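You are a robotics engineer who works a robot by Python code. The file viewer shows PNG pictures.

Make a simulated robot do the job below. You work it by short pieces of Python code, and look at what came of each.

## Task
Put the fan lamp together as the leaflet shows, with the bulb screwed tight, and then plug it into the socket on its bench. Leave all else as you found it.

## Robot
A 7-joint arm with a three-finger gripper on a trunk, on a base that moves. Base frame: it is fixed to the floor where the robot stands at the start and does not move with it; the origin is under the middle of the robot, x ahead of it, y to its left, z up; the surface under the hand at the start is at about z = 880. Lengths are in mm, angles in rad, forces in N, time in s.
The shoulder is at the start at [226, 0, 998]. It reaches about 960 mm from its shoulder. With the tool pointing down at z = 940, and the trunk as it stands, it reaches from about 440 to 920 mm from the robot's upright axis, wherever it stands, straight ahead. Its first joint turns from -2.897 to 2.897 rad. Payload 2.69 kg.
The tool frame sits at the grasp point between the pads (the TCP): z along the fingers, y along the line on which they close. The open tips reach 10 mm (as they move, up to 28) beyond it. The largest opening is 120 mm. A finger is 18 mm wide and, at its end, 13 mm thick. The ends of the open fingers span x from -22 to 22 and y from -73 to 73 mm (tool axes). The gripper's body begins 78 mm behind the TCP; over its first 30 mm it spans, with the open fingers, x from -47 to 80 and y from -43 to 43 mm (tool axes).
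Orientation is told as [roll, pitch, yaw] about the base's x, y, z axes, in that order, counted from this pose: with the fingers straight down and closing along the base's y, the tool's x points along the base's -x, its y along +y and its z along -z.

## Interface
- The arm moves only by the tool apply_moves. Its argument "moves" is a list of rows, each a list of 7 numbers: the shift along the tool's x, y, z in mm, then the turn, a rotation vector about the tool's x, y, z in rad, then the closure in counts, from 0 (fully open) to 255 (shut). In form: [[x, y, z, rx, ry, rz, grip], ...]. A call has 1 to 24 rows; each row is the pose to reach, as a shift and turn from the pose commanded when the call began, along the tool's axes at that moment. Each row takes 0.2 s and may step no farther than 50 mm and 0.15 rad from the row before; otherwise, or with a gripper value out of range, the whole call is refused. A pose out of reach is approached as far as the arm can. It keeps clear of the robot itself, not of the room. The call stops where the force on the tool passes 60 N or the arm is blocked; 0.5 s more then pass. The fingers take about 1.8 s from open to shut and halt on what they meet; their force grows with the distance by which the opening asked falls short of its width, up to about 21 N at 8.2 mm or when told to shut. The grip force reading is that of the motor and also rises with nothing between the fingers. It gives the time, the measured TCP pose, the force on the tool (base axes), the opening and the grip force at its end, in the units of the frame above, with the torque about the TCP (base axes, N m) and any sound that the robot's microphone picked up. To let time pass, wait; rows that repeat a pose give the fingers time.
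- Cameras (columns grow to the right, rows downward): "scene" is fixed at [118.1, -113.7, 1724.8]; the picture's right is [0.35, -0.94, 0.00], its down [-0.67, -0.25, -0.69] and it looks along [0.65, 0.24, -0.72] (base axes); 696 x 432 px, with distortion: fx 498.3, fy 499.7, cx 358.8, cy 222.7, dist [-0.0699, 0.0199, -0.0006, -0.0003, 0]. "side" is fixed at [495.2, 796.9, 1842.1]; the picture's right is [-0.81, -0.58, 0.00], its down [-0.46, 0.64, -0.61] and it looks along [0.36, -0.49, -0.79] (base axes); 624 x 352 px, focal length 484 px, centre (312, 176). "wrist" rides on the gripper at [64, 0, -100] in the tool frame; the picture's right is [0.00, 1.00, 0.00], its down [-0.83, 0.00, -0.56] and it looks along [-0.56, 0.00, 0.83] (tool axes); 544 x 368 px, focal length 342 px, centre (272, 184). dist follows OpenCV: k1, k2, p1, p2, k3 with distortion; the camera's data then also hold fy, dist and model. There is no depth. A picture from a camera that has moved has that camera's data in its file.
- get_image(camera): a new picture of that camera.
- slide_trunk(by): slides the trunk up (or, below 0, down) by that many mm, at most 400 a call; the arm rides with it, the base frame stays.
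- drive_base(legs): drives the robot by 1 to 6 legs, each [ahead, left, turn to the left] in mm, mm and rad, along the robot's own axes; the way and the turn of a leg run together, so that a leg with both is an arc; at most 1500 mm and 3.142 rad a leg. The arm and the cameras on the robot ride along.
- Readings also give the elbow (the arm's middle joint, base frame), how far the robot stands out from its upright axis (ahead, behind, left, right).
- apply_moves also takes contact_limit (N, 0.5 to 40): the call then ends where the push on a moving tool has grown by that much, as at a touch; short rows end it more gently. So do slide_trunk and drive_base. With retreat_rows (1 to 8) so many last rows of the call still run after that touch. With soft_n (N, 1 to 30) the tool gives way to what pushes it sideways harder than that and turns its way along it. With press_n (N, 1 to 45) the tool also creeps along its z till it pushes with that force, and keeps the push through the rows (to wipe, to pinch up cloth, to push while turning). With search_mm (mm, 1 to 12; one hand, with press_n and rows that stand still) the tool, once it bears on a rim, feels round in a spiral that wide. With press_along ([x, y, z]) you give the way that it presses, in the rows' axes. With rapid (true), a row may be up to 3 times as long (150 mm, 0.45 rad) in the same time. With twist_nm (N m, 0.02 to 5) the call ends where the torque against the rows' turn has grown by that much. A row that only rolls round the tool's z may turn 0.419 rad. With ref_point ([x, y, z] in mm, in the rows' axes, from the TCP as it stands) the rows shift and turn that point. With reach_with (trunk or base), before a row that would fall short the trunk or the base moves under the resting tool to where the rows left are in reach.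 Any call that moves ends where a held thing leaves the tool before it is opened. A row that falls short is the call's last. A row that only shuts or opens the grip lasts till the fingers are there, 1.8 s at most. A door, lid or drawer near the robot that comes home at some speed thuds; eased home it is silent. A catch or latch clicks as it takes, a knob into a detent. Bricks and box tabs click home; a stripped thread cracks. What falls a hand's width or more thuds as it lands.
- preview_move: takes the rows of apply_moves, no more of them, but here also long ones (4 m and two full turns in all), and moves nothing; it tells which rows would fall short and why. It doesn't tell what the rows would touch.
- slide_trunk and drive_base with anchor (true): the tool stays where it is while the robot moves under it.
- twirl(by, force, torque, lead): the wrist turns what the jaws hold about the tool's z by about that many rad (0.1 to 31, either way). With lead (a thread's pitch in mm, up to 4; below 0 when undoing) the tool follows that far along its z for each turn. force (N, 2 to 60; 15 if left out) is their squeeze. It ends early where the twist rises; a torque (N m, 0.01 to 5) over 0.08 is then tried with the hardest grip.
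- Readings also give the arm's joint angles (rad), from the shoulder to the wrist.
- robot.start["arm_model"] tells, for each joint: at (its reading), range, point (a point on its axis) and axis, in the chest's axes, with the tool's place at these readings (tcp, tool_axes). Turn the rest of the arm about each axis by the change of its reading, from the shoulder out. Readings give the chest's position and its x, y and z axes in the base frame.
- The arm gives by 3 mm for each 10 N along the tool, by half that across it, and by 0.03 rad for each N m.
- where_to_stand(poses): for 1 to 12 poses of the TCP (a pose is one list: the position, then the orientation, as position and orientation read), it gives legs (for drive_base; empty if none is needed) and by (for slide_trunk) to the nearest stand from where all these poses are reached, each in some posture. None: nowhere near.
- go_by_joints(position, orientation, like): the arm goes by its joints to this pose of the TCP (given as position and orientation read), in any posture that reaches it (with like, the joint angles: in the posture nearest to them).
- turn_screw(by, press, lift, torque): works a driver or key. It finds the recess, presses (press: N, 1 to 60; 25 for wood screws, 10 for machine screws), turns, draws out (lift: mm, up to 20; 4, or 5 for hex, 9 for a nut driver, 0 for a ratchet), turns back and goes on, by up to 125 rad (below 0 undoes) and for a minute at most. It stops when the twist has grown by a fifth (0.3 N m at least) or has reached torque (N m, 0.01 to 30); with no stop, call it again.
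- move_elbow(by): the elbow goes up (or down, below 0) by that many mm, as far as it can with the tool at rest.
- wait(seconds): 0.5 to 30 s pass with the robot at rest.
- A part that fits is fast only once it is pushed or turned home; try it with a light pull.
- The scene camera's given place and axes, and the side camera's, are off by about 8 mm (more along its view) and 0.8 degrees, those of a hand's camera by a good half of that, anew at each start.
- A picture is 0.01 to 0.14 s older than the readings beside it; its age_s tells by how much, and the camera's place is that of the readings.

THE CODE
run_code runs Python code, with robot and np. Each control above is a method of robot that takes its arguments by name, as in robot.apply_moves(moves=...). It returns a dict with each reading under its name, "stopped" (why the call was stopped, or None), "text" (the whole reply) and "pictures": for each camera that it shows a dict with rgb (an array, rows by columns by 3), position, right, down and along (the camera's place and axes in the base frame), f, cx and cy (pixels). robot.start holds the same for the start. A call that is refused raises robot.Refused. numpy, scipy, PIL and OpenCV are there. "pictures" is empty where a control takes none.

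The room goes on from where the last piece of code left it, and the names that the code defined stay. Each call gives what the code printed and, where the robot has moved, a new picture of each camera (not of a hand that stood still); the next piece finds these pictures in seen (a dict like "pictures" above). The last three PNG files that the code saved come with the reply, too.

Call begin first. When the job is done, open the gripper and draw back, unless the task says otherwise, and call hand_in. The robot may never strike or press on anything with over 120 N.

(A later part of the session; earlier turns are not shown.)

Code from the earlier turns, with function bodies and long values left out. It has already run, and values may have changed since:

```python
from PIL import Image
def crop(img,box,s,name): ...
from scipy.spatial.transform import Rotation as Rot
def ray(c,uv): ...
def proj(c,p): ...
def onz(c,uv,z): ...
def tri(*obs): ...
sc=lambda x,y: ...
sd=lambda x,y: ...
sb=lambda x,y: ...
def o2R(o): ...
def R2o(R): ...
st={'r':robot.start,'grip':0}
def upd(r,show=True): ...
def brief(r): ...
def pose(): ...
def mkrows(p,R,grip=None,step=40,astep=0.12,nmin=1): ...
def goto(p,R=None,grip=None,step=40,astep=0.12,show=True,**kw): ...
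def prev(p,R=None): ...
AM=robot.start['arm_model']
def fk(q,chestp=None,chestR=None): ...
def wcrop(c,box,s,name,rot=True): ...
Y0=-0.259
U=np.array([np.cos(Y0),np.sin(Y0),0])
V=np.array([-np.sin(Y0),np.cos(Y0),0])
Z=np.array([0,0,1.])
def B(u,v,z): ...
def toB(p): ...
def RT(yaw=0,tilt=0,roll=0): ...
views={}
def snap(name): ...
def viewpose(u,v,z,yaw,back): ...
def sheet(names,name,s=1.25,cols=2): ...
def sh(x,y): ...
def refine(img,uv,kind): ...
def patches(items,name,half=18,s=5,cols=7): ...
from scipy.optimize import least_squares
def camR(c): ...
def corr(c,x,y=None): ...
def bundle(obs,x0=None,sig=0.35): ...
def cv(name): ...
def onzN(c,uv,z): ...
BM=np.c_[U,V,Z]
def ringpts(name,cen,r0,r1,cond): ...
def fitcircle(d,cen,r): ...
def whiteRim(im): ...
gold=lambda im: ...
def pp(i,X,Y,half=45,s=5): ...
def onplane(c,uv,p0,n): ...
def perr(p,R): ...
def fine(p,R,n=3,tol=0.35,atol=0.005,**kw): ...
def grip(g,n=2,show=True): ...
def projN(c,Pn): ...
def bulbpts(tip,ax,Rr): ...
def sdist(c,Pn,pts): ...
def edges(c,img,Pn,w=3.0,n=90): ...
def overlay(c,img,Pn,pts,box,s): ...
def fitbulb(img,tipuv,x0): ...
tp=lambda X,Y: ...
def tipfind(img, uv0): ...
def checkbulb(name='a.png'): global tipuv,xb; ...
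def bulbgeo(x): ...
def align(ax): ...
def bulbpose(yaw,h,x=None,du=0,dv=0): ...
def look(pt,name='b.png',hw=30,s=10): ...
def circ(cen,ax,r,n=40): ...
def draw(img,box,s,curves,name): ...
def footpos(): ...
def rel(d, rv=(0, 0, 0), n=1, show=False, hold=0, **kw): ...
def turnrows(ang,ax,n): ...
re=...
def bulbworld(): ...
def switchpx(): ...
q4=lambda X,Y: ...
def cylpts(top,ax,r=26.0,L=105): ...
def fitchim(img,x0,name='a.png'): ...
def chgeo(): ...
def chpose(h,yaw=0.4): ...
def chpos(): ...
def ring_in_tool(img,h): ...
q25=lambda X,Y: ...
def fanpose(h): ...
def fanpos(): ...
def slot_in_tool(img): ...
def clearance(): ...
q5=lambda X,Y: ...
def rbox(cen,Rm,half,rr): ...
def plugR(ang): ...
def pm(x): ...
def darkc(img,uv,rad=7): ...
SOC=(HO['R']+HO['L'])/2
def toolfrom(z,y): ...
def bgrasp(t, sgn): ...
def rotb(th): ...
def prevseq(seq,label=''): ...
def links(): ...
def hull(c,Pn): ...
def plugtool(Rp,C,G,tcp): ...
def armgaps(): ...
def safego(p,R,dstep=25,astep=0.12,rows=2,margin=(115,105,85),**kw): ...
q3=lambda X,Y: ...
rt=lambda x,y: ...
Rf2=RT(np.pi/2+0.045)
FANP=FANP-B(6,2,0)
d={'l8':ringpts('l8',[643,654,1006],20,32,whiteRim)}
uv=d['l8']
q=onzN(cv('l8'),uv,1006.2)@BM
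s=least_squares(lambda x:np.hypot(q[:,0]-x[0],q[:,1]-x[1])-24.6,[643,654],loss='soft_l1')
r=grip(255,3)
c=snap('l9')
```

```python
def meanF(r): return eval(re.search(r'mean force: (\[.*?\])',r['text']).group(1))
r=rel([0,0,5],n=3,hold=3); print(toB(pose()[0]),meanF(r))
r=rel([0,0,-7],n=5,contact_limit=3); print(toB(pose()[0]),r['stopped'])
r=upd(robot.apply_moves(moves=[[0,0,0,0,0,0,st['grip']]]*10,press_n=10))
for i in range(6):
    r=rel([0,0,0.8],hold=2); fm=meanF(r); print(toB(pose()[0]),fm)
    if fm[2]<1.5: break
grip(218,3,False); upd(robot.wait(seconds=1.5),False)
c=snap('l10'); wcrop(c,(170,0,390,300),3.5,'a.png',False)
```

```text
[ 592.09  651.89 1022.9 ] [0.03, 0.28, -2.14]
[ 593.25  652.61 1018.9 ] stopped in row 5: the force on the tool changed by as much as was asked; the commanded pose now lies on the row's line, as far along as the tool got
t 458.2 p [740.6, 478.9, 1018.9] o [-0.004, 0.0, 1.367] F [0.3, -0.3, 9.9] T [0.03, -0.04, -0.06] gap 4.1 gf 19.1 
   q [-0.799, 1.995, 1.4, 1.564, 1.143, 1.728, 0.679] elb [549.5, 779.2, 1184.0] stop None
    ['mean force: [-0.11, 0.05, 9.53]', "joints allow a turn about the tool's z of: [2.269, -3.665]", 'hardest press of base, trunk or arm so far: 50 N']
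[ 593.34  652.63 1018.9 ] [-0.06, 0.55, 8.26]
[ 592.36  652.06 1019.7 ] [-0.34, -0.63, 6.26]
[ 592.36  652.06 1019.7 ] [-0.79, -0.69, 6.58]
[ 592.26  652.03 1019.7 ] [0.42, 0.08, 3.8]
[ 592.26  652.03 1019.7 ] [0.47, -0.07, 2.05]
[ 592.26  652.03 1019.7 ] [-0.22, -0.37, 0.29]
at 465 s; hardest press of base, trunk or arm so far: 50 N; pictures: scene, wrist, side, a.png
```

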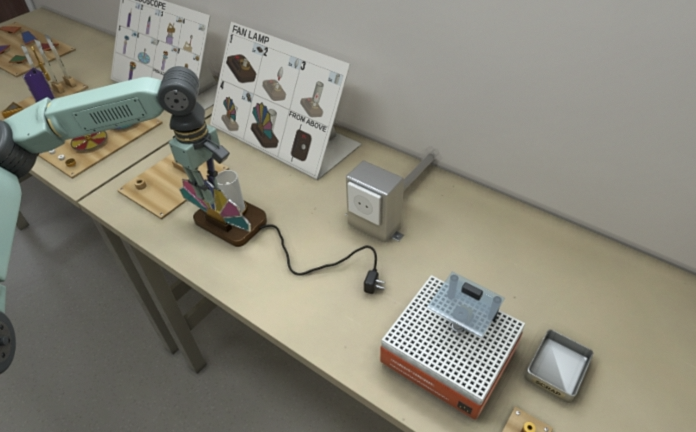

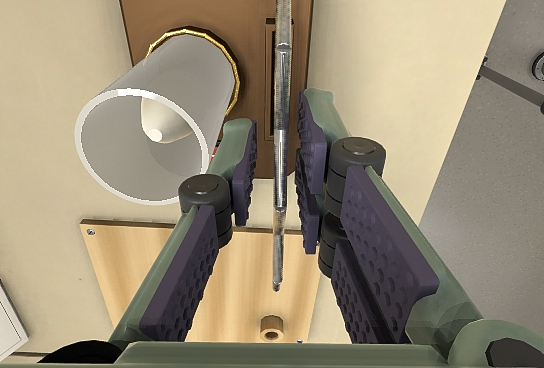

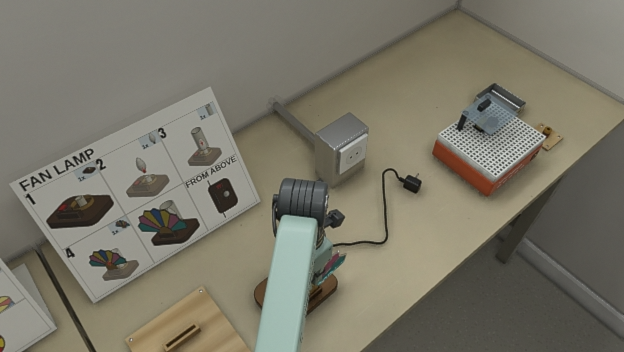

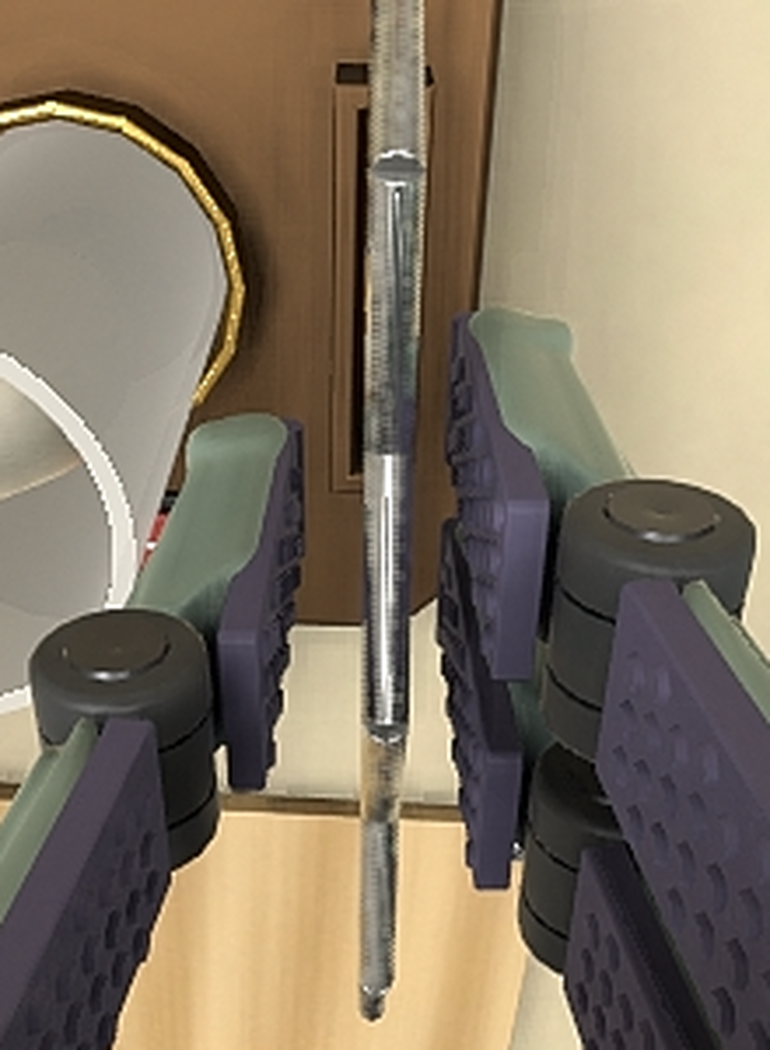

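```python
r=rel([0,0,30],n=6,contact_limit=2.5); grip(190,2,False); r=rel([0,0,62],n=8,contact_limit=2.5); upd(robot.wait(seconds=0.5),False); snap('l11'); print(toB(pose()[0]),r['stopped'])
r=upd(robot.drive_base(legs=[[0,-400,0]],contact_limit=15),False); print(toB(np.array([*r['robot x, y, heading'][:2],0])),toB(pose()[0]))
st['grip']=0
for n,a in [('q1',(662,245,995,1.95,45)),('q2',(662,245,990,0.9,50))]:
    p,R=viewpose(*a); ok=safego(p,R,dstep=50,astep=0.27); upd(robot.wait(seconds=0.5),False); snap(n)
sheet(['l11','q1','q2'],'a.png')
```

```text
[ 593.73  652.73 1111.4 ] None
[-145.99  279.64    0.  ] [ 592.13  247.61 1111.3 ]
ok [676.69 204.53 996.1 ] gaps [295. 282. 150.] q [-0.51, 1.962, 1.564, 1.194, 1.211, 1.717, 0.48] F [0.4, 0.3, -0.6]
ok [630.83 205.42 987.3 ] gaps [277. 274. 143.] q [-0.627, 1.901, 1.431, 1.435, 1.262, 1.752, 1.388] F [0.1, -0.3, 0.6]
at 487 s; hardest press of base, trunk or arm so far: 50 N; pictures: scene, wrist, side, a.png
```

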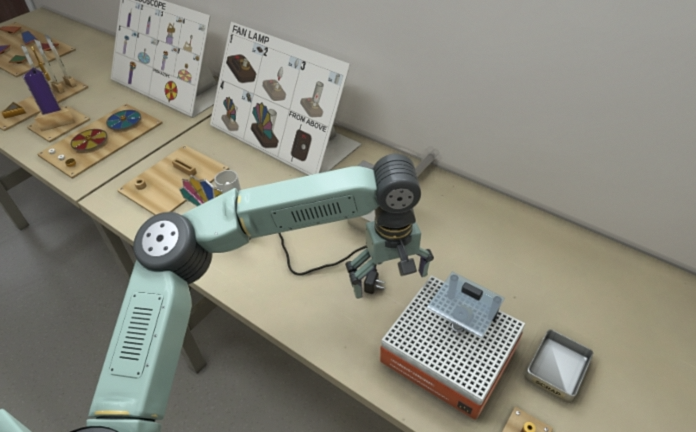

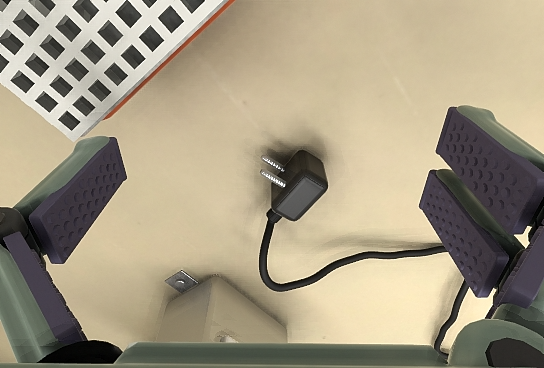

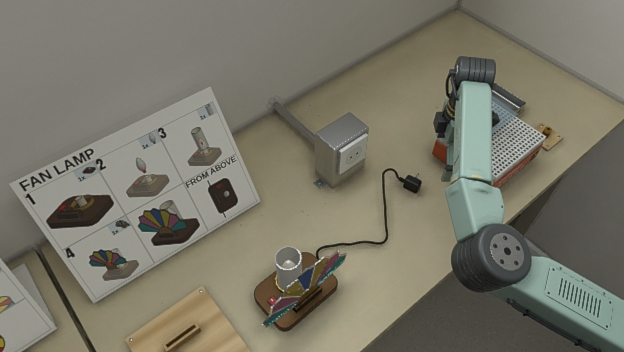

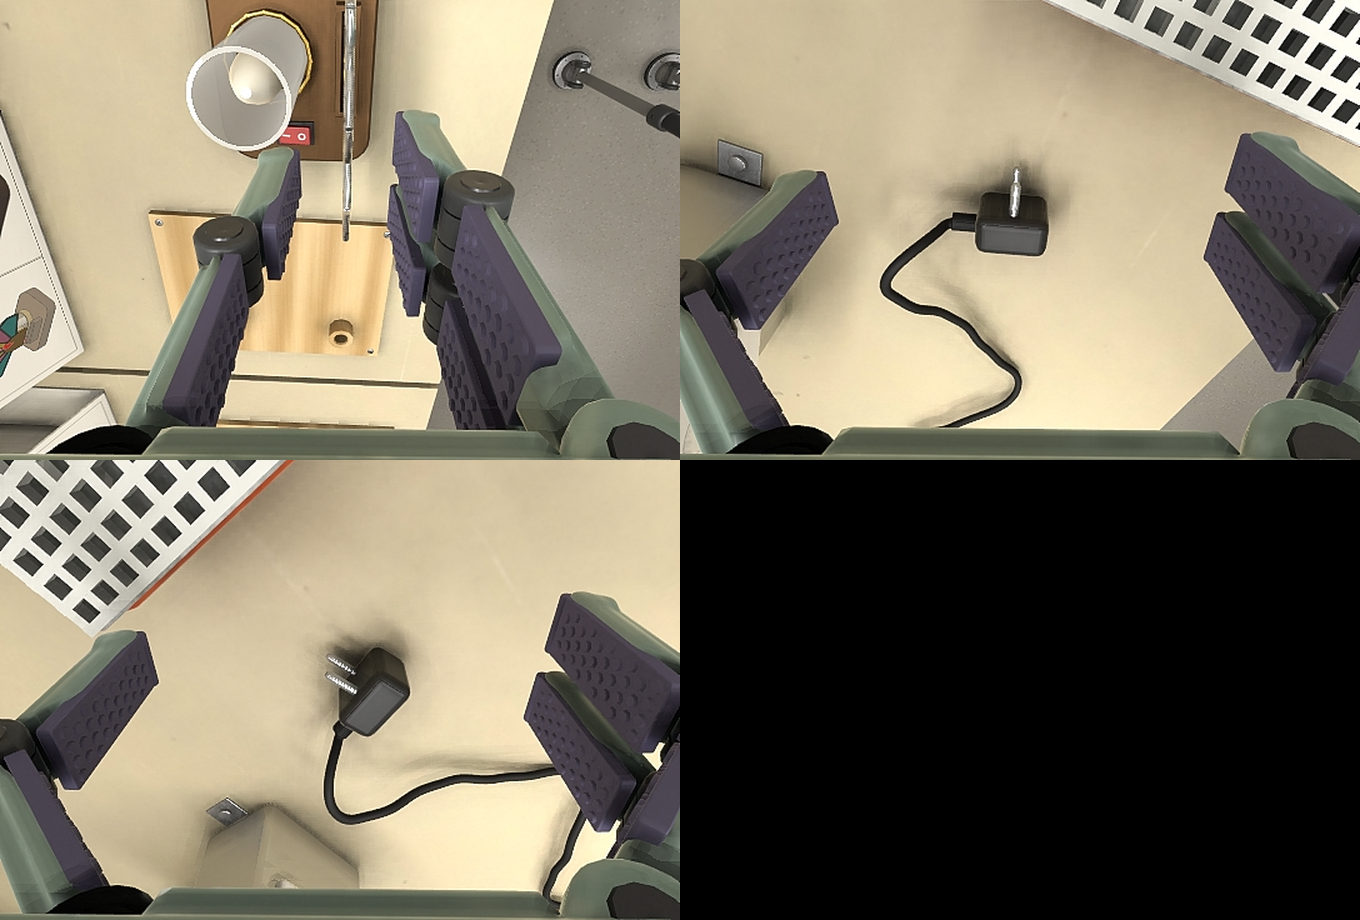

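```python
HALF=np.array([12,19.8,17.2]); RR=6.0
def fitplug(names,tipuvs,name='a.png'):
    # start from the upper pin's tip and the top face's middle, then fit the outline
    t=np.mean([toB(onz(cv(n),a,906.3)) for n,(a,b) in zip(names,tipuvs)],0); m=np.mean([toB(onz(cv(n),b,913)) for n,(a,b) in zip(names,tipuvs)],0)
    d=t-m; x=np.array([m[0],m[1],np.arctan2(d[1],d[0])+np.pi/2]); print('start',x,np.linalg.norm(d[:2]))
    f=lambda x:rbox(B(x[0],x[1],896.8),plugR(x[2]),HALF,RR)
    for it in range(3):
        E={n:edges(cv(n),views[n]['rgb'],f(x),4 if it==0 else 2) for n in names}
        s=least_squares(lambda x:np.concatenate([sdist(cv(n),f(x),E[n]) for n in names]),x,loss='cauchy',f_scale=0.5,x_scale=[1,1,.03]); x=s.x
    print('fit',x); o_=Image.new('RGB',(480*len(names),480))
    for k,n in enumerate(names):
        uv=proj(cv(n),B(x[0],x[1],897)).astype(int); o_.paste(overlay(cv(n),views[n]['rgb'],f(x),E[n],(uv[0]-60,uv[1]-60,uv[0]+60,uv[1]+60),4),(480*k,0))
    o_.save(name); return x
xq=fitplug(['q1','q2'],[(sh(1016,182),sh(1011,238)),(sh(326,676),sh(376,706))])
Rp0=plugR(xq[2]); Cp0=B(xq[0],xq[1],896.8)
T2=np.radians(72); G2=bgrasp(T2,-1); print(G2)
tip2=np.array([3.0,0,14.0]); tcp2=tip2-G2[:,2]*28.3
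RS=np.c_[U,-Z,V]; CS=B(SOC[0]-12,SOC[1],SOC[2])
Cn=B(670,285,896.8); Rn=plugR(1.25)
pk=plugtool(Rn,Cn,G2,tcp2); sk=plugtool(RS,CS,G2,tcp2)
prevseq([(B(620,300,1000),RT(2.8,0.3)),(pk[0]-pk[1][:,2]*40+[0,0,30],pk[1]),pk,(pk[0]+[0,0,80],pk[1]),(sk[0]-U*50,sk[1]),sk],'plan')
print('pick wrist',toB(pk[0]-pk[1][:,2]*235),'socket wrist',toB(sk[0]-sk[1][:,2]*235),'tool x at pick',toB(pk[1][:,0]),'at socket',toB(sk[1][:,0]))
```

```text
start [657.63 268.12   0.35] 30.102160624004224
fit [658.28 268.89   0.29]
[[ 0.31  0.    0.95]
 [ 0.   -1.    0.  ]
 [ 0.95  0.   -0.31]]
plan 9 would fall short: row 8, 9 (row 8: joint 5 at its end (1 is at the shoulder); short by 8.0 mm and 0.855 rad; another posture of the arm reaches the last pose; with reach_with the robot looks for a place from which the rows are in reach)
pick wrist [435.21 363.01 992.16] socket wrist [509.56 461.34 979.75] tool x at pick [ 0.29 -0.1   0.95] at socket [0.31 0.95 0.  ]
at 487 s; hardest press of base, trunk or arm so far: 50 N; pictures: scene, wrist, side, a.png
```

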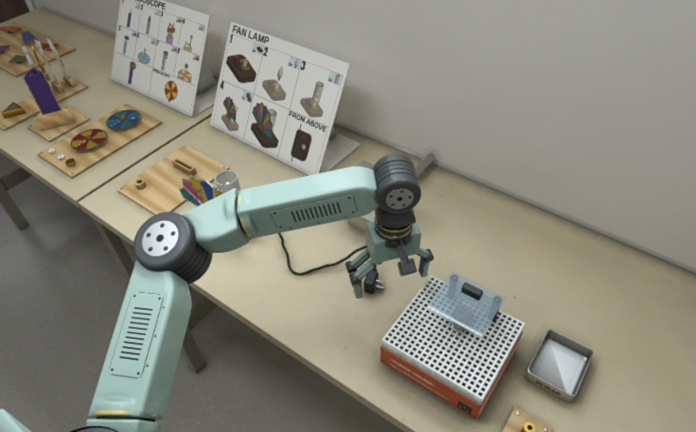

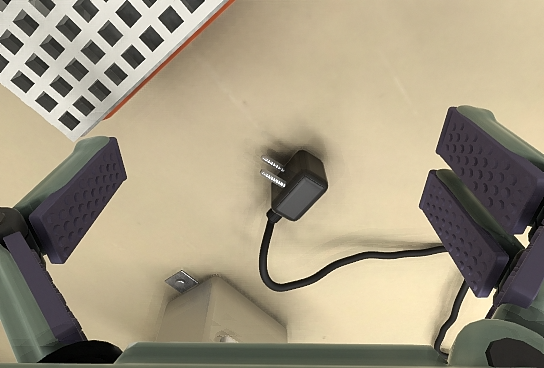

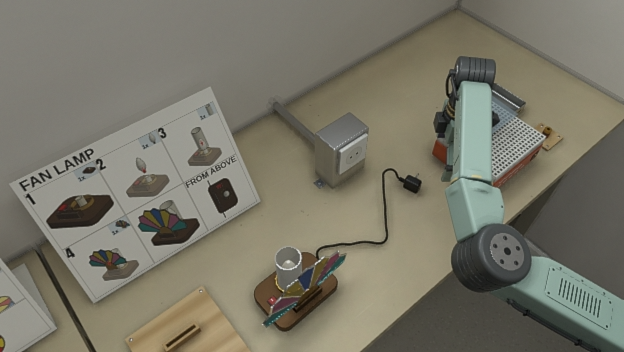

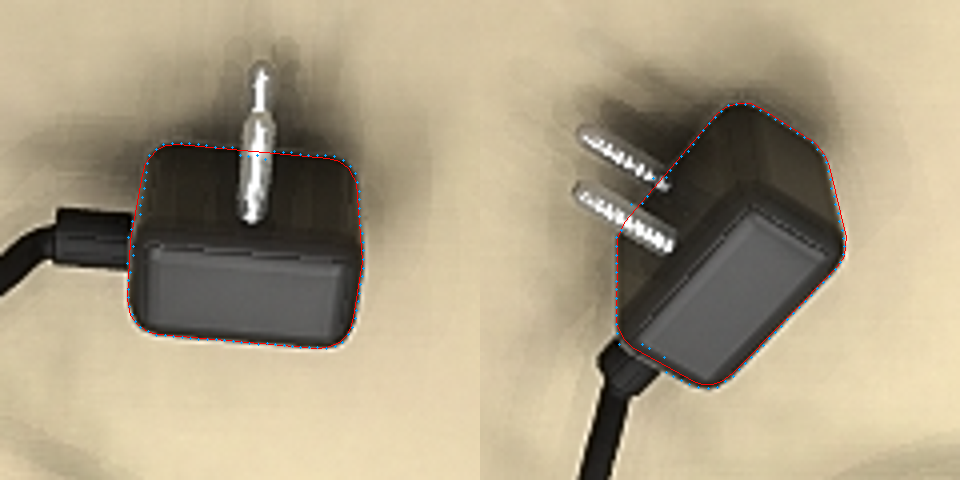

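```python
QR=np.array(AM['range'])
def chest_for(u,v,z=1030,head=0.011):
    Rc=Rot.from_euler('z',Y0+head).as_matrix(); return B(u,v,z)+Rc@np.array([126.,0,0]),Rc
def gapsq(q,ch):
    pts,tcp,_=fk(q,*ch); seg=np.concatenate([a+np.outer(np.linspace(0,1,10),b-a) for a,b in zip(pts[1:],np.r_[pts[2:],[tcp+(pts[6]-tcp)*0.5]])])
    lamp=np.linalg.norm(seg[:,None]-FANP[None],axis=2).min(); qq=seg[:-20]@BM
    return np.array([lamp,np.hypot(np.clip(450-qq[:,0],0,None),qq[:,2]-880).min(),np.linalg.norm(np.clip(np.abs(qq-[615,40,940])-[95,115,80],0,None),axis=1).min()]).round()
def ik(p,R,ch,q0,ez_=None):
    def res(q):
        pts,t,Rt=fk(q,*ch); e=[(t-p),Rot.from_matrix(Rt@R.T).as_rotvec()*200]
        if ez_ is not None: e.append([pts[3][2]-ez_])
        e.append((q-q0)*0.05); return np.concatenate(e)
    s=least_squares(res,q0); return s.x,np.linalg.norm(s.fun[:-7])
print(st['r']['chest position'],chest_for(-146,280)[0],st['r']['trunk travel left (down, up)'])
for (u,v) in [(-146,280),(-146,150),(-60,150)]:
    ch=chest_for(u,v,1025)
    for n,(p,R) in [('pick',pk),('sock',sk)]:
        for ezz in (950,1030,1110,1190):
            q,e=ik(p,R,ch,np.array([-1.2,1.7,1.4,1.9,2.4,0.6,-2.0]),ezz)
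            print(u,v,n,ezz,q,round(e,1),'in' if ((q>QR[:,0])&(q<QR[:,1])).all() else 'OUT',gapsq(q,ch),toB(fk(q,*ch)[0][3]).round())
```

```text
[51.7, 273.8, 1029.5] [  52.73  277.13 1030.  ] [-606.0, 7.0]
-146 280 pick 950 [-1.36  1.36  1.57  2.28  2.63  0.72 -0.95] 0.0 in [220. 113. 225.] [184. 621. 950.]
-146 280 pick 1030 [-1.35  1.6   1.68  2.28  2.79  0.62 -1.3 ] 0.0 in [220. 113. 225.] [ 190.  627. 1030.]
-146 280 pick 1110 [-1.31  1.83  1.8   2.28  3.03  0.57 -1.71] 0.0 OUT [220. 113. 225.] [ 201.  613. 1110.]
-146 280 pick 1190 [-1.22  2.08  1.95  2.28  3.32  0.58 -2.2 ] 0.0 OUT [220. 113. 225.] [ 217.  574. 1190.]
-146 280 sock 950 [-1.36  1.36  1.54  1.93  2.94  0.26 -2.74] 0.0 OUT [104.  92. 307.] [186. 620. 950.]
-146 280 sock 1030 [-1.34  1.6   1.71  1.93  3.64  0.3  -3.63] 0.0 OUT [104. 100. 307.] [ 191.  627. 1030.]
-146 280 sock 1110 [-1.29  1.84  1.89  1.93  3.97  0.45 -4.17] 0.0 OUT [104. 100. 307.] [ 206.  611. 1110.]
-146 280 sock 1190 [-1.15  2.1   2.14  1.93  0.92 -0.68 -1.37] 0.0 in [104. 100. 307.] [ 234.  565. 1190.]
-146 150 pick 950 [-1.59  1.36  1.54  2.12  2.12  0.48 -0.4 ] 0.0 in [220. 113. 225.] [105. 505. 950.]
-146 150 pick 1030 [-1.58  1.59  1.68  2.12  2.35  0.29 -0.79] 0.0 in [220. 113. 225.] [ 108.  513. 1030.]
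-146 150 pick 1110 [-1.54  1.83  1.82  2.12  3.16  0.19 -1.76] 0.0 OUT [220. 113. 225.] [ 122.  502. 1110.]
-146 150 pick 1190 [-1.44  2.09  2.01  2.12 -2.29  0.32  3.51] 0.0 OUT [220. 113. 225.] [ 150.  467. 1190.]
-146 150 sock 950 [-1.46  1.35  1.49  1.69  0.94  0.15 -0.74] 0.0 in [104.  94. 307.] [151. 499. 950.]
-146 150 sock 1030 [-1.45  1.6   1.71  1.69  2.13 -0.17 -2.13] 0.0 in [104. 100. 307.] [ 154.  507. 1030.]
-146 150 sock 1110 [-1.39  1.85  1.95  1.69  1.64 -0.41 -1.86] 0.0 in [104. 100. 307.] [ 173.  492. 1110.]
-146 150 sock 1190 [-1.21  2.11  2.3   1.69  1.39 -0.72 -1.89] 0.0 in [104. 100. 307.] [ 215.  445. 1190.]
-60 150 pick 950 [-1.84  1.36  1.59  2.35  2.09  0.48 -0.37] 0.0 in [220. 113. 225.] [103. 501. 950.]
-60 150 pick 1030 [-1.82  1.6   1.68  2.35  2.34  0.29 -0.75] 0.0 in [220. 113. 225.] [ 106.  509. 1030.]
-60 150 pick 1110 [-1.78  1.83  1.79  2.35  3.19  0.19 -1.72] 0.0 OUT [220. 113. 225.] [ 122.  501. 1110.]
-60 150 pick 1190 [-1.7   2.08  1.93  2.35 -2.27  0.32  3.6 ] 0.0 OUT [220. 113. 225.] [ 153.  474. 1190.]
-60 150 sock 950 [-1.7   1.36  1.54  1.94  1.01  0.14 -0.82] 0.0 in [104.  94. 307.] [151. 506. 950.]
-60 150 sock 1030 [-1.69  1.6   1.71  1.94  2.06 -0.15 -2.03] 0.0 in [104. 100. 307.] [ 155.  514. 1030.]
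-60 150 sock 1110 [-1.63  1.84  1.89  1.94  1.64 -0.39 -1.78] 0.0 in [104. 100. 307.] [ 174.  504. 1110.]
-60 150 sock 1190 [-1.5   2.1   2.13  1.94  1.46 -0.68 -1.79] 0.0 in [104. 100. 307.] [ 215.  471. 1190.]
at 487 s; hardest press of base, trunk or arm so far: 50 N; pictures: none, as the robot has not moved
```

```python
xq[2]=0.30; Rp0=plugR(xq[2])
G1=bgrasp(0.05,-1); tcp1=np.array([0,0,8.5])-G1[:,2]*26.8
P1,R1=plugtool(Rp0,Cp0,G1,tcp1)
st['grip']=123
ok=safego(P1-R1[:,2]*45,R1,dstep=50,astep=0.27)
r=goto(P1-R1[:,2]*18,R1,step=15,show=False); upd(robot.wait(seconds=0.5),False); c=snap('pk5')
draw(c['rgb'],(150,40,410,240),3,[(hull(cv('pk5'),rbox(Cp0,Rp0,HALF,RR)),'red')],'a.png')
grip(140,2,False)
r=goto(P1,R1,step=3,contact_limit=2.5); print(perr(P1,R1))
if not r['stopped'] or perr(P1,R1)[0][2]>-3:
    grip(165,2,False); grip(190,3)
```

```text
ok [657.55 273.63 978.4 ] gaps [256. 264. 178.] q [-0.737, 1.92, 1.501, 1.368, 1.213, 1.662, 0.602] F [-0.5, 0.9, 0.4]
t 494.6 p [702.5, 93.5, 931.9] o [0.004, 0.051, 1.618] F [0.4, 0.6, -0.3] T [0.02, 0.01, 0.0] gap 54.3 gf 0.0 
   q [-0.749, 1.862, 1.543, 1.433, 1.255, 1.593, 0.567] elb [470.7, 379.3, 1132.9] stop None
    ["joints allow a turn about the tool's z of: [2.443, -3.665]", 'hardest press of base, trunk or arm so far: 50 N']
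(array([ 2.76, -0.13,  0.17]), array([ 0.  , -0.  , -0.01]))
t 496.6 p [702.5, 93.5, 932.0] o [0.004, 0.051, 1.618] F [0.3, 0.5, -0.1] T [0.03, 0.01, -0.02] gap 39.9 gf 19.0 
   q [-0.749, 1.862, 1.543, 1.433, 1.255, 1.593, 0.567] elb [470.7, 379.3, 1132.9] stop None
    ['mean force: [0.04, 0.08, 0.2]', "joints allow a turn about the tool's z of: [2.443, -3.665]", 'hardest press of base, trunk or arm so far: 50 N']
at 497 s; hardest press of base, trunk or arm so far: 50 N; pictures: scene, wrist, side, a.png
```

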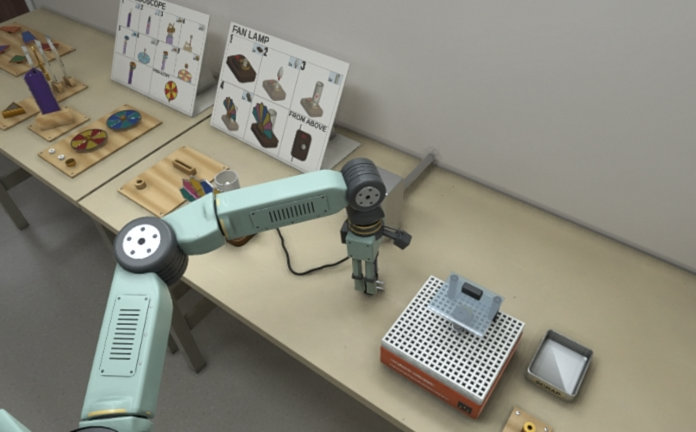

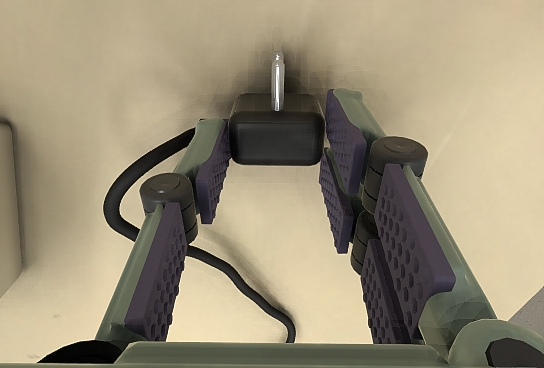

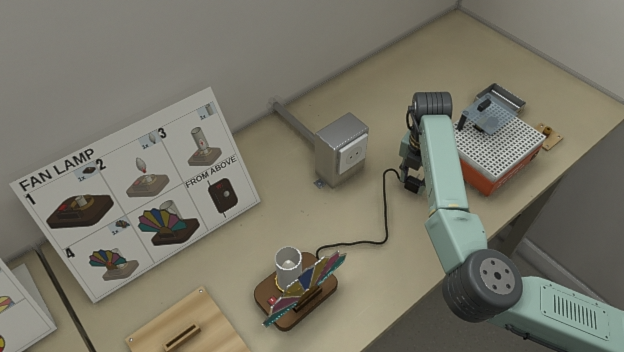

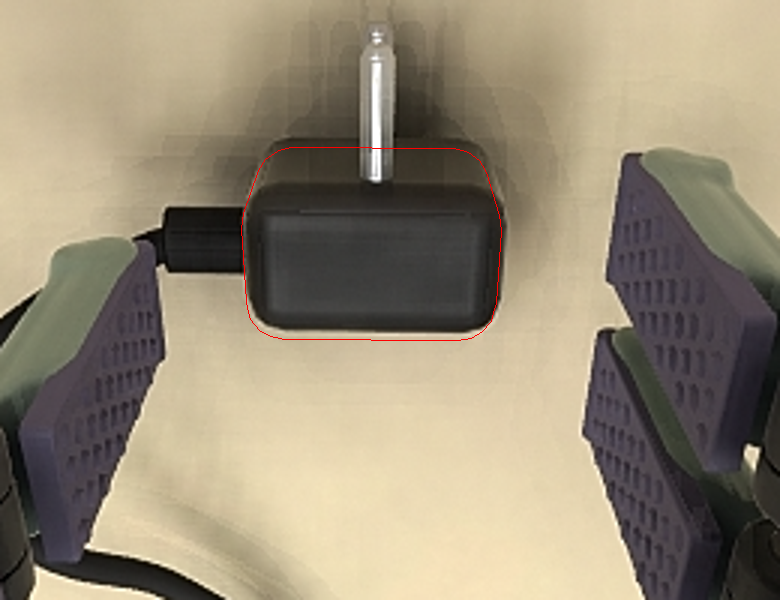

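```python
r=rel([0,0,12],n=3)
ok=safego(*plugtool(plugR(1.32),B(672,280,909),G1,tcp1),astep=0.2)
for i in range(7):
    r=rel([0,0,-2.5],n=2,contact_limit=2.5); p,R=pose()
    if r['stopped']: break
print(toB(p-R@G1.T@tcp1),r['force'],r['stopped'])
grip(160,2,False); grip(120,2,False); r=rel([0,0,40],n=4); upd(robot.wait(seconds=0.5),False); snap('r0')
st['grip']=0
for n,a in [('r1',(672,280,995,2.6,45)),('r2',(672,280,990,1.5,50))]:
    p,R=viewpose(*a); ok=safego(p,R,dstep=50,astep=0.27); upd(robot.wait(seconds=0.5),False); snap(n)
sheet(['r1','r2'],'a.png')
```

```text
ok [673.98 279.95 944.  ] gaps [250. 229. 153.] q [-0.723, 1.929, 1.606, 1.382, 1.239, 1.559, -0.405] F [0.1, 0.2, -1.5]
[676.2  278.86 896.54] [0.7, 0.3, 0.2] stopped in row 2: the force on the tool changed by as much as was asked; the commanded pose now lies on the row's line, as far along as the tool got
ok [712.38 255.68 995.7 ] gaps [280. 281. 173.] q [-0.497, 1.943, 1.604, 1.007, 1.23, 1.742, -0.002] F [-0.1, 0.5, -0.1]
ok [667.74 228.54 991.1 ] gaps [273. 277. 156.] q [-0.588, 1.906, 1.478, 1.265, 1.272, 1.754, 0.922] F [-0.1, 0.8, -0.3]
at 516 s; hardest press of base, trunk or arm so far: 50 N; pictures: scene, wrist, side, a.png
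```

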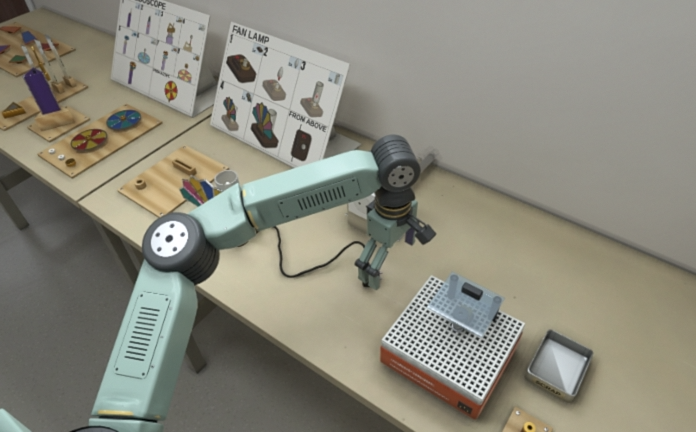

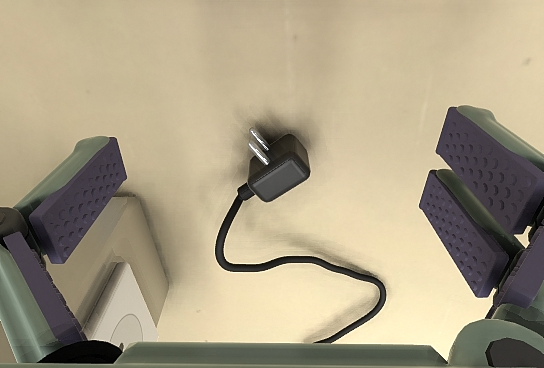

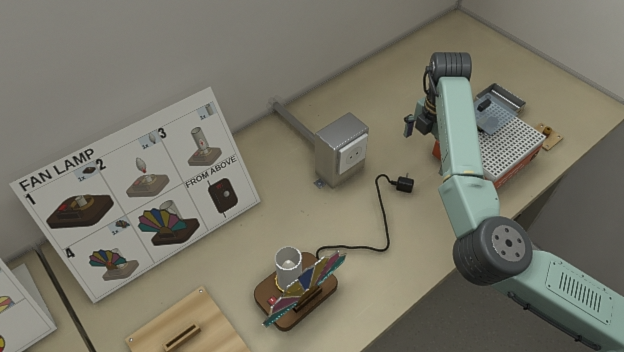

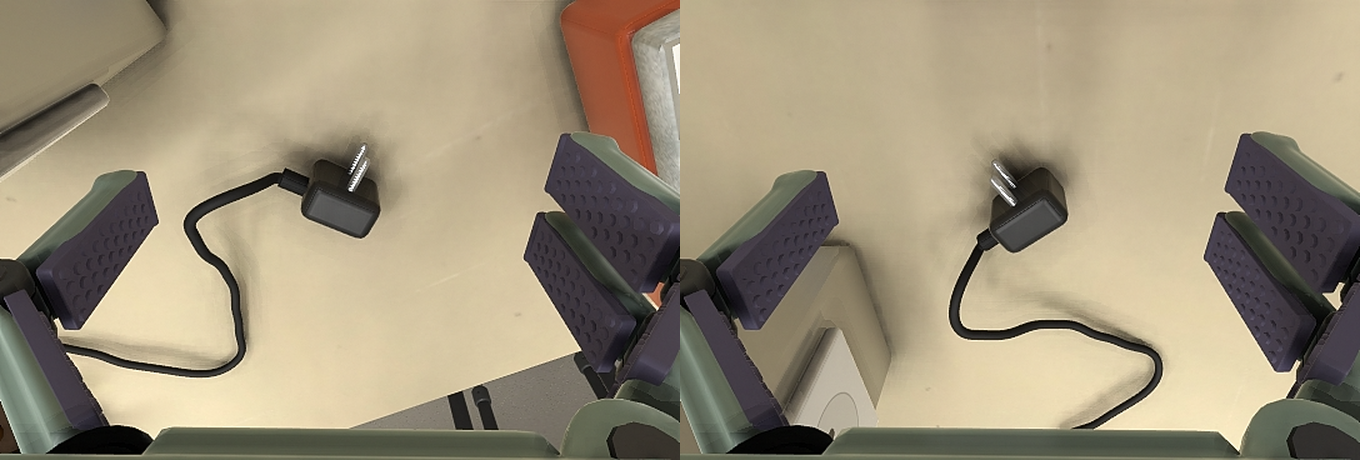

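```python
xq=fitplug(['r1','r2'],[(sh(368,158),sh(338,213)),(sh(993,180),sh(1033,226))],'b.png')
def vgrasp(xq):
    Rp0=plugR(xq[2]); Cp0=B(xq[0],xq[1],896.8)+Rp0[:,0]*0.8
    P1,R1=plugtool(Rp0,Cp0,G1,tcp1); st['grip']=123
    if not safego(P1-R1[:,2]*45,R1,dstep=50,astep=0.27): return False
    r=goto(P1-R1[:,2]*18,R1,step=15,show=False); grip(135,2,False)
    r=goto(P1,R1,step=3,contact_limit=2.5,show=False); print(perr(P1,R1),r['stopped'])
    if r['stopped'] and perr(P1,R1)[0][2]<-3: return False
    grip(165,2,False); r=grip(190,3); return 37<r['finger_gap']<43
if vgrasp(xq):
    r=rel([0,0,12],n=3)
    ok=safego(*plugtool(plugR(1.0),B(685,228,909),G1,tcp1),astep=0.2)
    for i in range(7):
        r=rel([0,0,-2.5],n=2,contact_limit=2.5); p,R=pose()
        if r['stopped']: break
    print(toB(p-R@G1.T@tcp1),r['force'],r['stopped'])
    grip(160,2,False); grip(120,2,False); r=rel([0,0,40],n=4)
    st['grip']=0
    for n,a in [('r3',(685,232,1000,2.5,45)),('r4',(685,232,1000,1.3,45))]:
        p,R=viewpose(*a); ok=safego(p,R,dstep=50,astep=0.27); upd(robot.wait(seconds=0.5),False); snap(n)
    sheet(['r3','r4'],'a.png')
```

```text
start [667.16 283.84   0.6 ] 30.903696613630196
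fit [667.84 283.01   0.59]
ok [666.89 283.66 978.7 ] gaps [253. 264. 184.] q [-0.737, 1.913, 1.503, 1.339, 1.237, 1.662, 0.333] F [0.2, 0.6, 0.1]
(array([ 1.55,  0.66, -1.83]), array([0., 0., 0.])) None
t 524.2 p [716.1, 102.7, 933.9] o [-0.001, 0.051, 1.904] F [0.2, 0.5, -0.5] T [0.04, -0.02, 0.03] gap 40.6 gf 19.5 
   q [-0.749, 1.857, 1.541, 1.398, 1.278, 1.599, 0.314] elb [466.7, 381.0, 1133.5] stop None
    ['mean force: [-0.06, 0.0, 0.04]', "joints allow a turn about the tool's z of: [2.618, -3.316]", 'hardest press of base, trunk or arm so far: 50 N']
ok [685.   228.98 945.6 ] gaps [259. 231. 119.] q [-0.602, 1.899, 1.59, 1.3, 1.255, 1.592, -0.131] F [0.0, 0.8, -0.3]
[685.66 228.23 899.63] [0.6, -0.3, 1.4] stopped in row 2: the force on the tool changed by as much as was asked; the commanded pose now lies on the row's line, as far along as the tool got
ok [ 719.9   205.43 1000.7 ] gaps [305. 275. 154.] q [-0.37, 1.939, 1.613, 0.92, 1.253, 1.754, 0.073] F [-0.2, 0.0, 1.3]
ok [673.34 189.06 999.9 ] gaps [289. 274. 149.] q [-0.487, 1.909, 1.477, 1.199, 1.281, 1.773, 1.084] F [0.2, -0.5, -0.3]
at 542 s; hardest press of base, trunk or arm so far: 50 N; pictures: scene, wrist, side, b.png, a.png
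```

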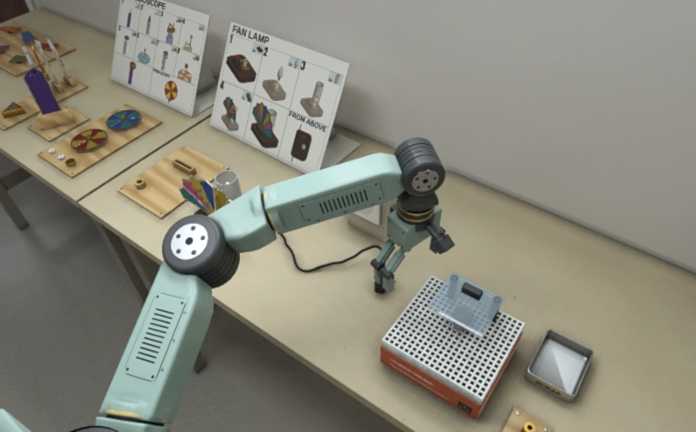

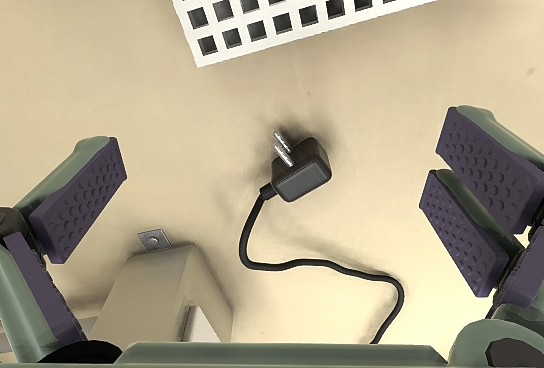

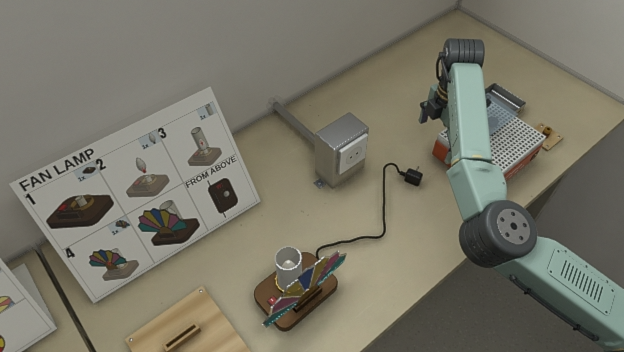

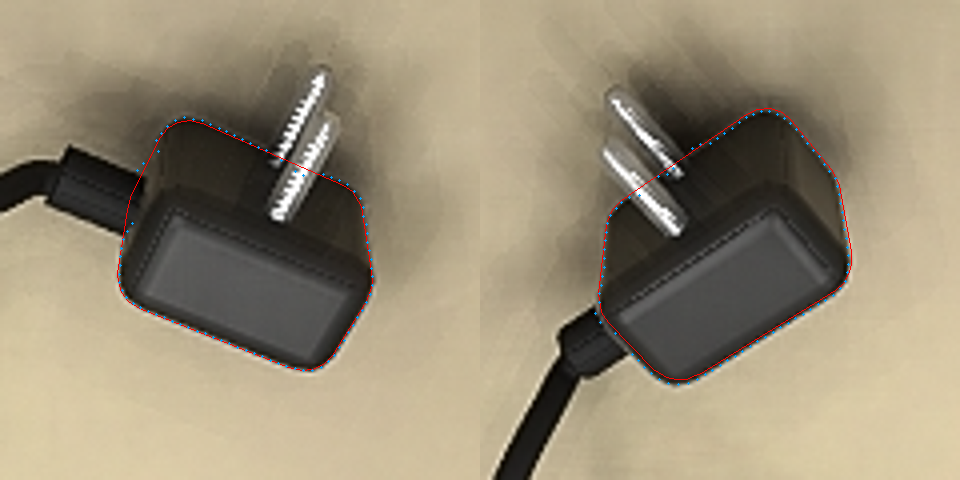

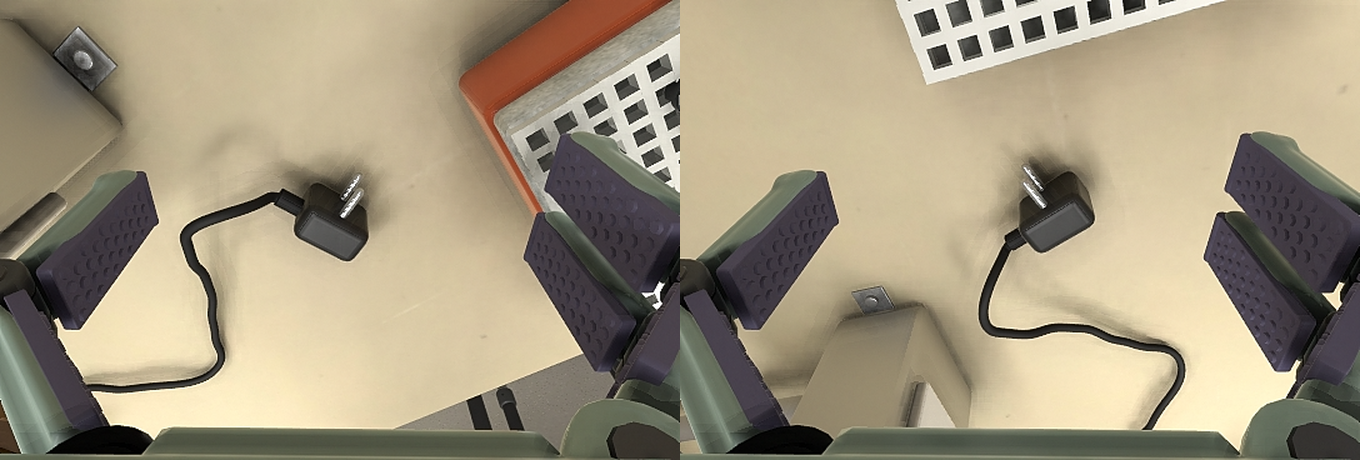

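```python
xq=fitplug(['r3','r4'],[(sh(362,190),sh(328,232)),(sh(1023,180),sh(1060,224))],'b.png')
if vgrasp(xq):
    r=rel([0,0,14],n=3)
    ok=safego(*plugtool(plugR(1.3),B(728,264,911),G1,tcp1),astep=0.2,contact_limit=6)
    if ok:
        for i in range(8):
            r=rel([0,0,-2.5],n=2,contact_limit=2.5); p,R=pose()
            if r['stopped']: break
        print(toB(p-R@G1.T@tcp1),r['force'],r['stopped'])
        grip(160,2,False); grip(135,2,False); r=rel([0,0,45],n=4)
        for n,a in [('r5',(722,268,1000,2.0,50)),('r6',(722,268,1000,0.8,55))]:
            p,R=viewpose(*a); ok=safego(p,R,dstep=50,astep=0.27); upd(robot.wait(seconds=0.5),False); snap(n)
        sheet(['r5','r6'],'a.png')
```

```text
start [671.9  249.55   0.36] 29.484046861141653
fit [671.5  250.87   0.38]
ok [669.43 252.99 977.3 ] gaps [257. 263. 162.] q [-0.667, 1.899, 1.497, 1.311, 1.246, 1.677, 0.515] F [-0.9, -0.2, -0.4]
(array([ 2.68, -1.19,  0.17]), array([ 0., -0., -0.])) None
t 550.6 p [711.0, 73.0, 932.0] o [0.002, 0.05, 1.689] F [-0.6, 0.0, -0.3] T [0.01, 0.02, 0.01] gap 39.9 gf 18.4 
   q [-0.684, 1.845, 1.536, 1.372, 1.283, 1.614, 0.487] elb [479.3, 361.6, 1129.0] stop None
    ['mean force: [0.27, 0.15, -0.09]', "joints allow a turn about the tool's z of: [2.443, -3.491]", 'hardest press of base, trunk or arm so far: 50 N']
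ok [728.1  263.88 946.4 ] gaps [250. 231. 143.] q [-0.527, 1.885, 1.646, 1.061, 1.271, 1.616, -0.257] F [-0.1, -0.5, -1.2]
[729.61 263.61 897.73] [-0.5, 0.2, -0.3] stopped in row 2: the force on the tool changed by as much as was asked; the commanded pose now lies on the row's line, as far along as the tool got
ok [ 740.89  222.26 1001.  ] gaps [305. 265. 164.] q [-0.305, 1.909, 1.607, 0.742, 1.307, 1.796, 0.681] F [-0.3, -0.3, 0.5]
ok [ 683.72  227.19 1001.1 ] gaps [276. 273. 163.] q [-0.536, 1.897, 1.461, 1.171, 1.309, 1.791, 1.663] F [0.1, 0.6, 1.2]
at 573 s; hardest press of base, trunk or arm so far: 50 N; pictures: scene, wrist, side, b.png, a.png
```

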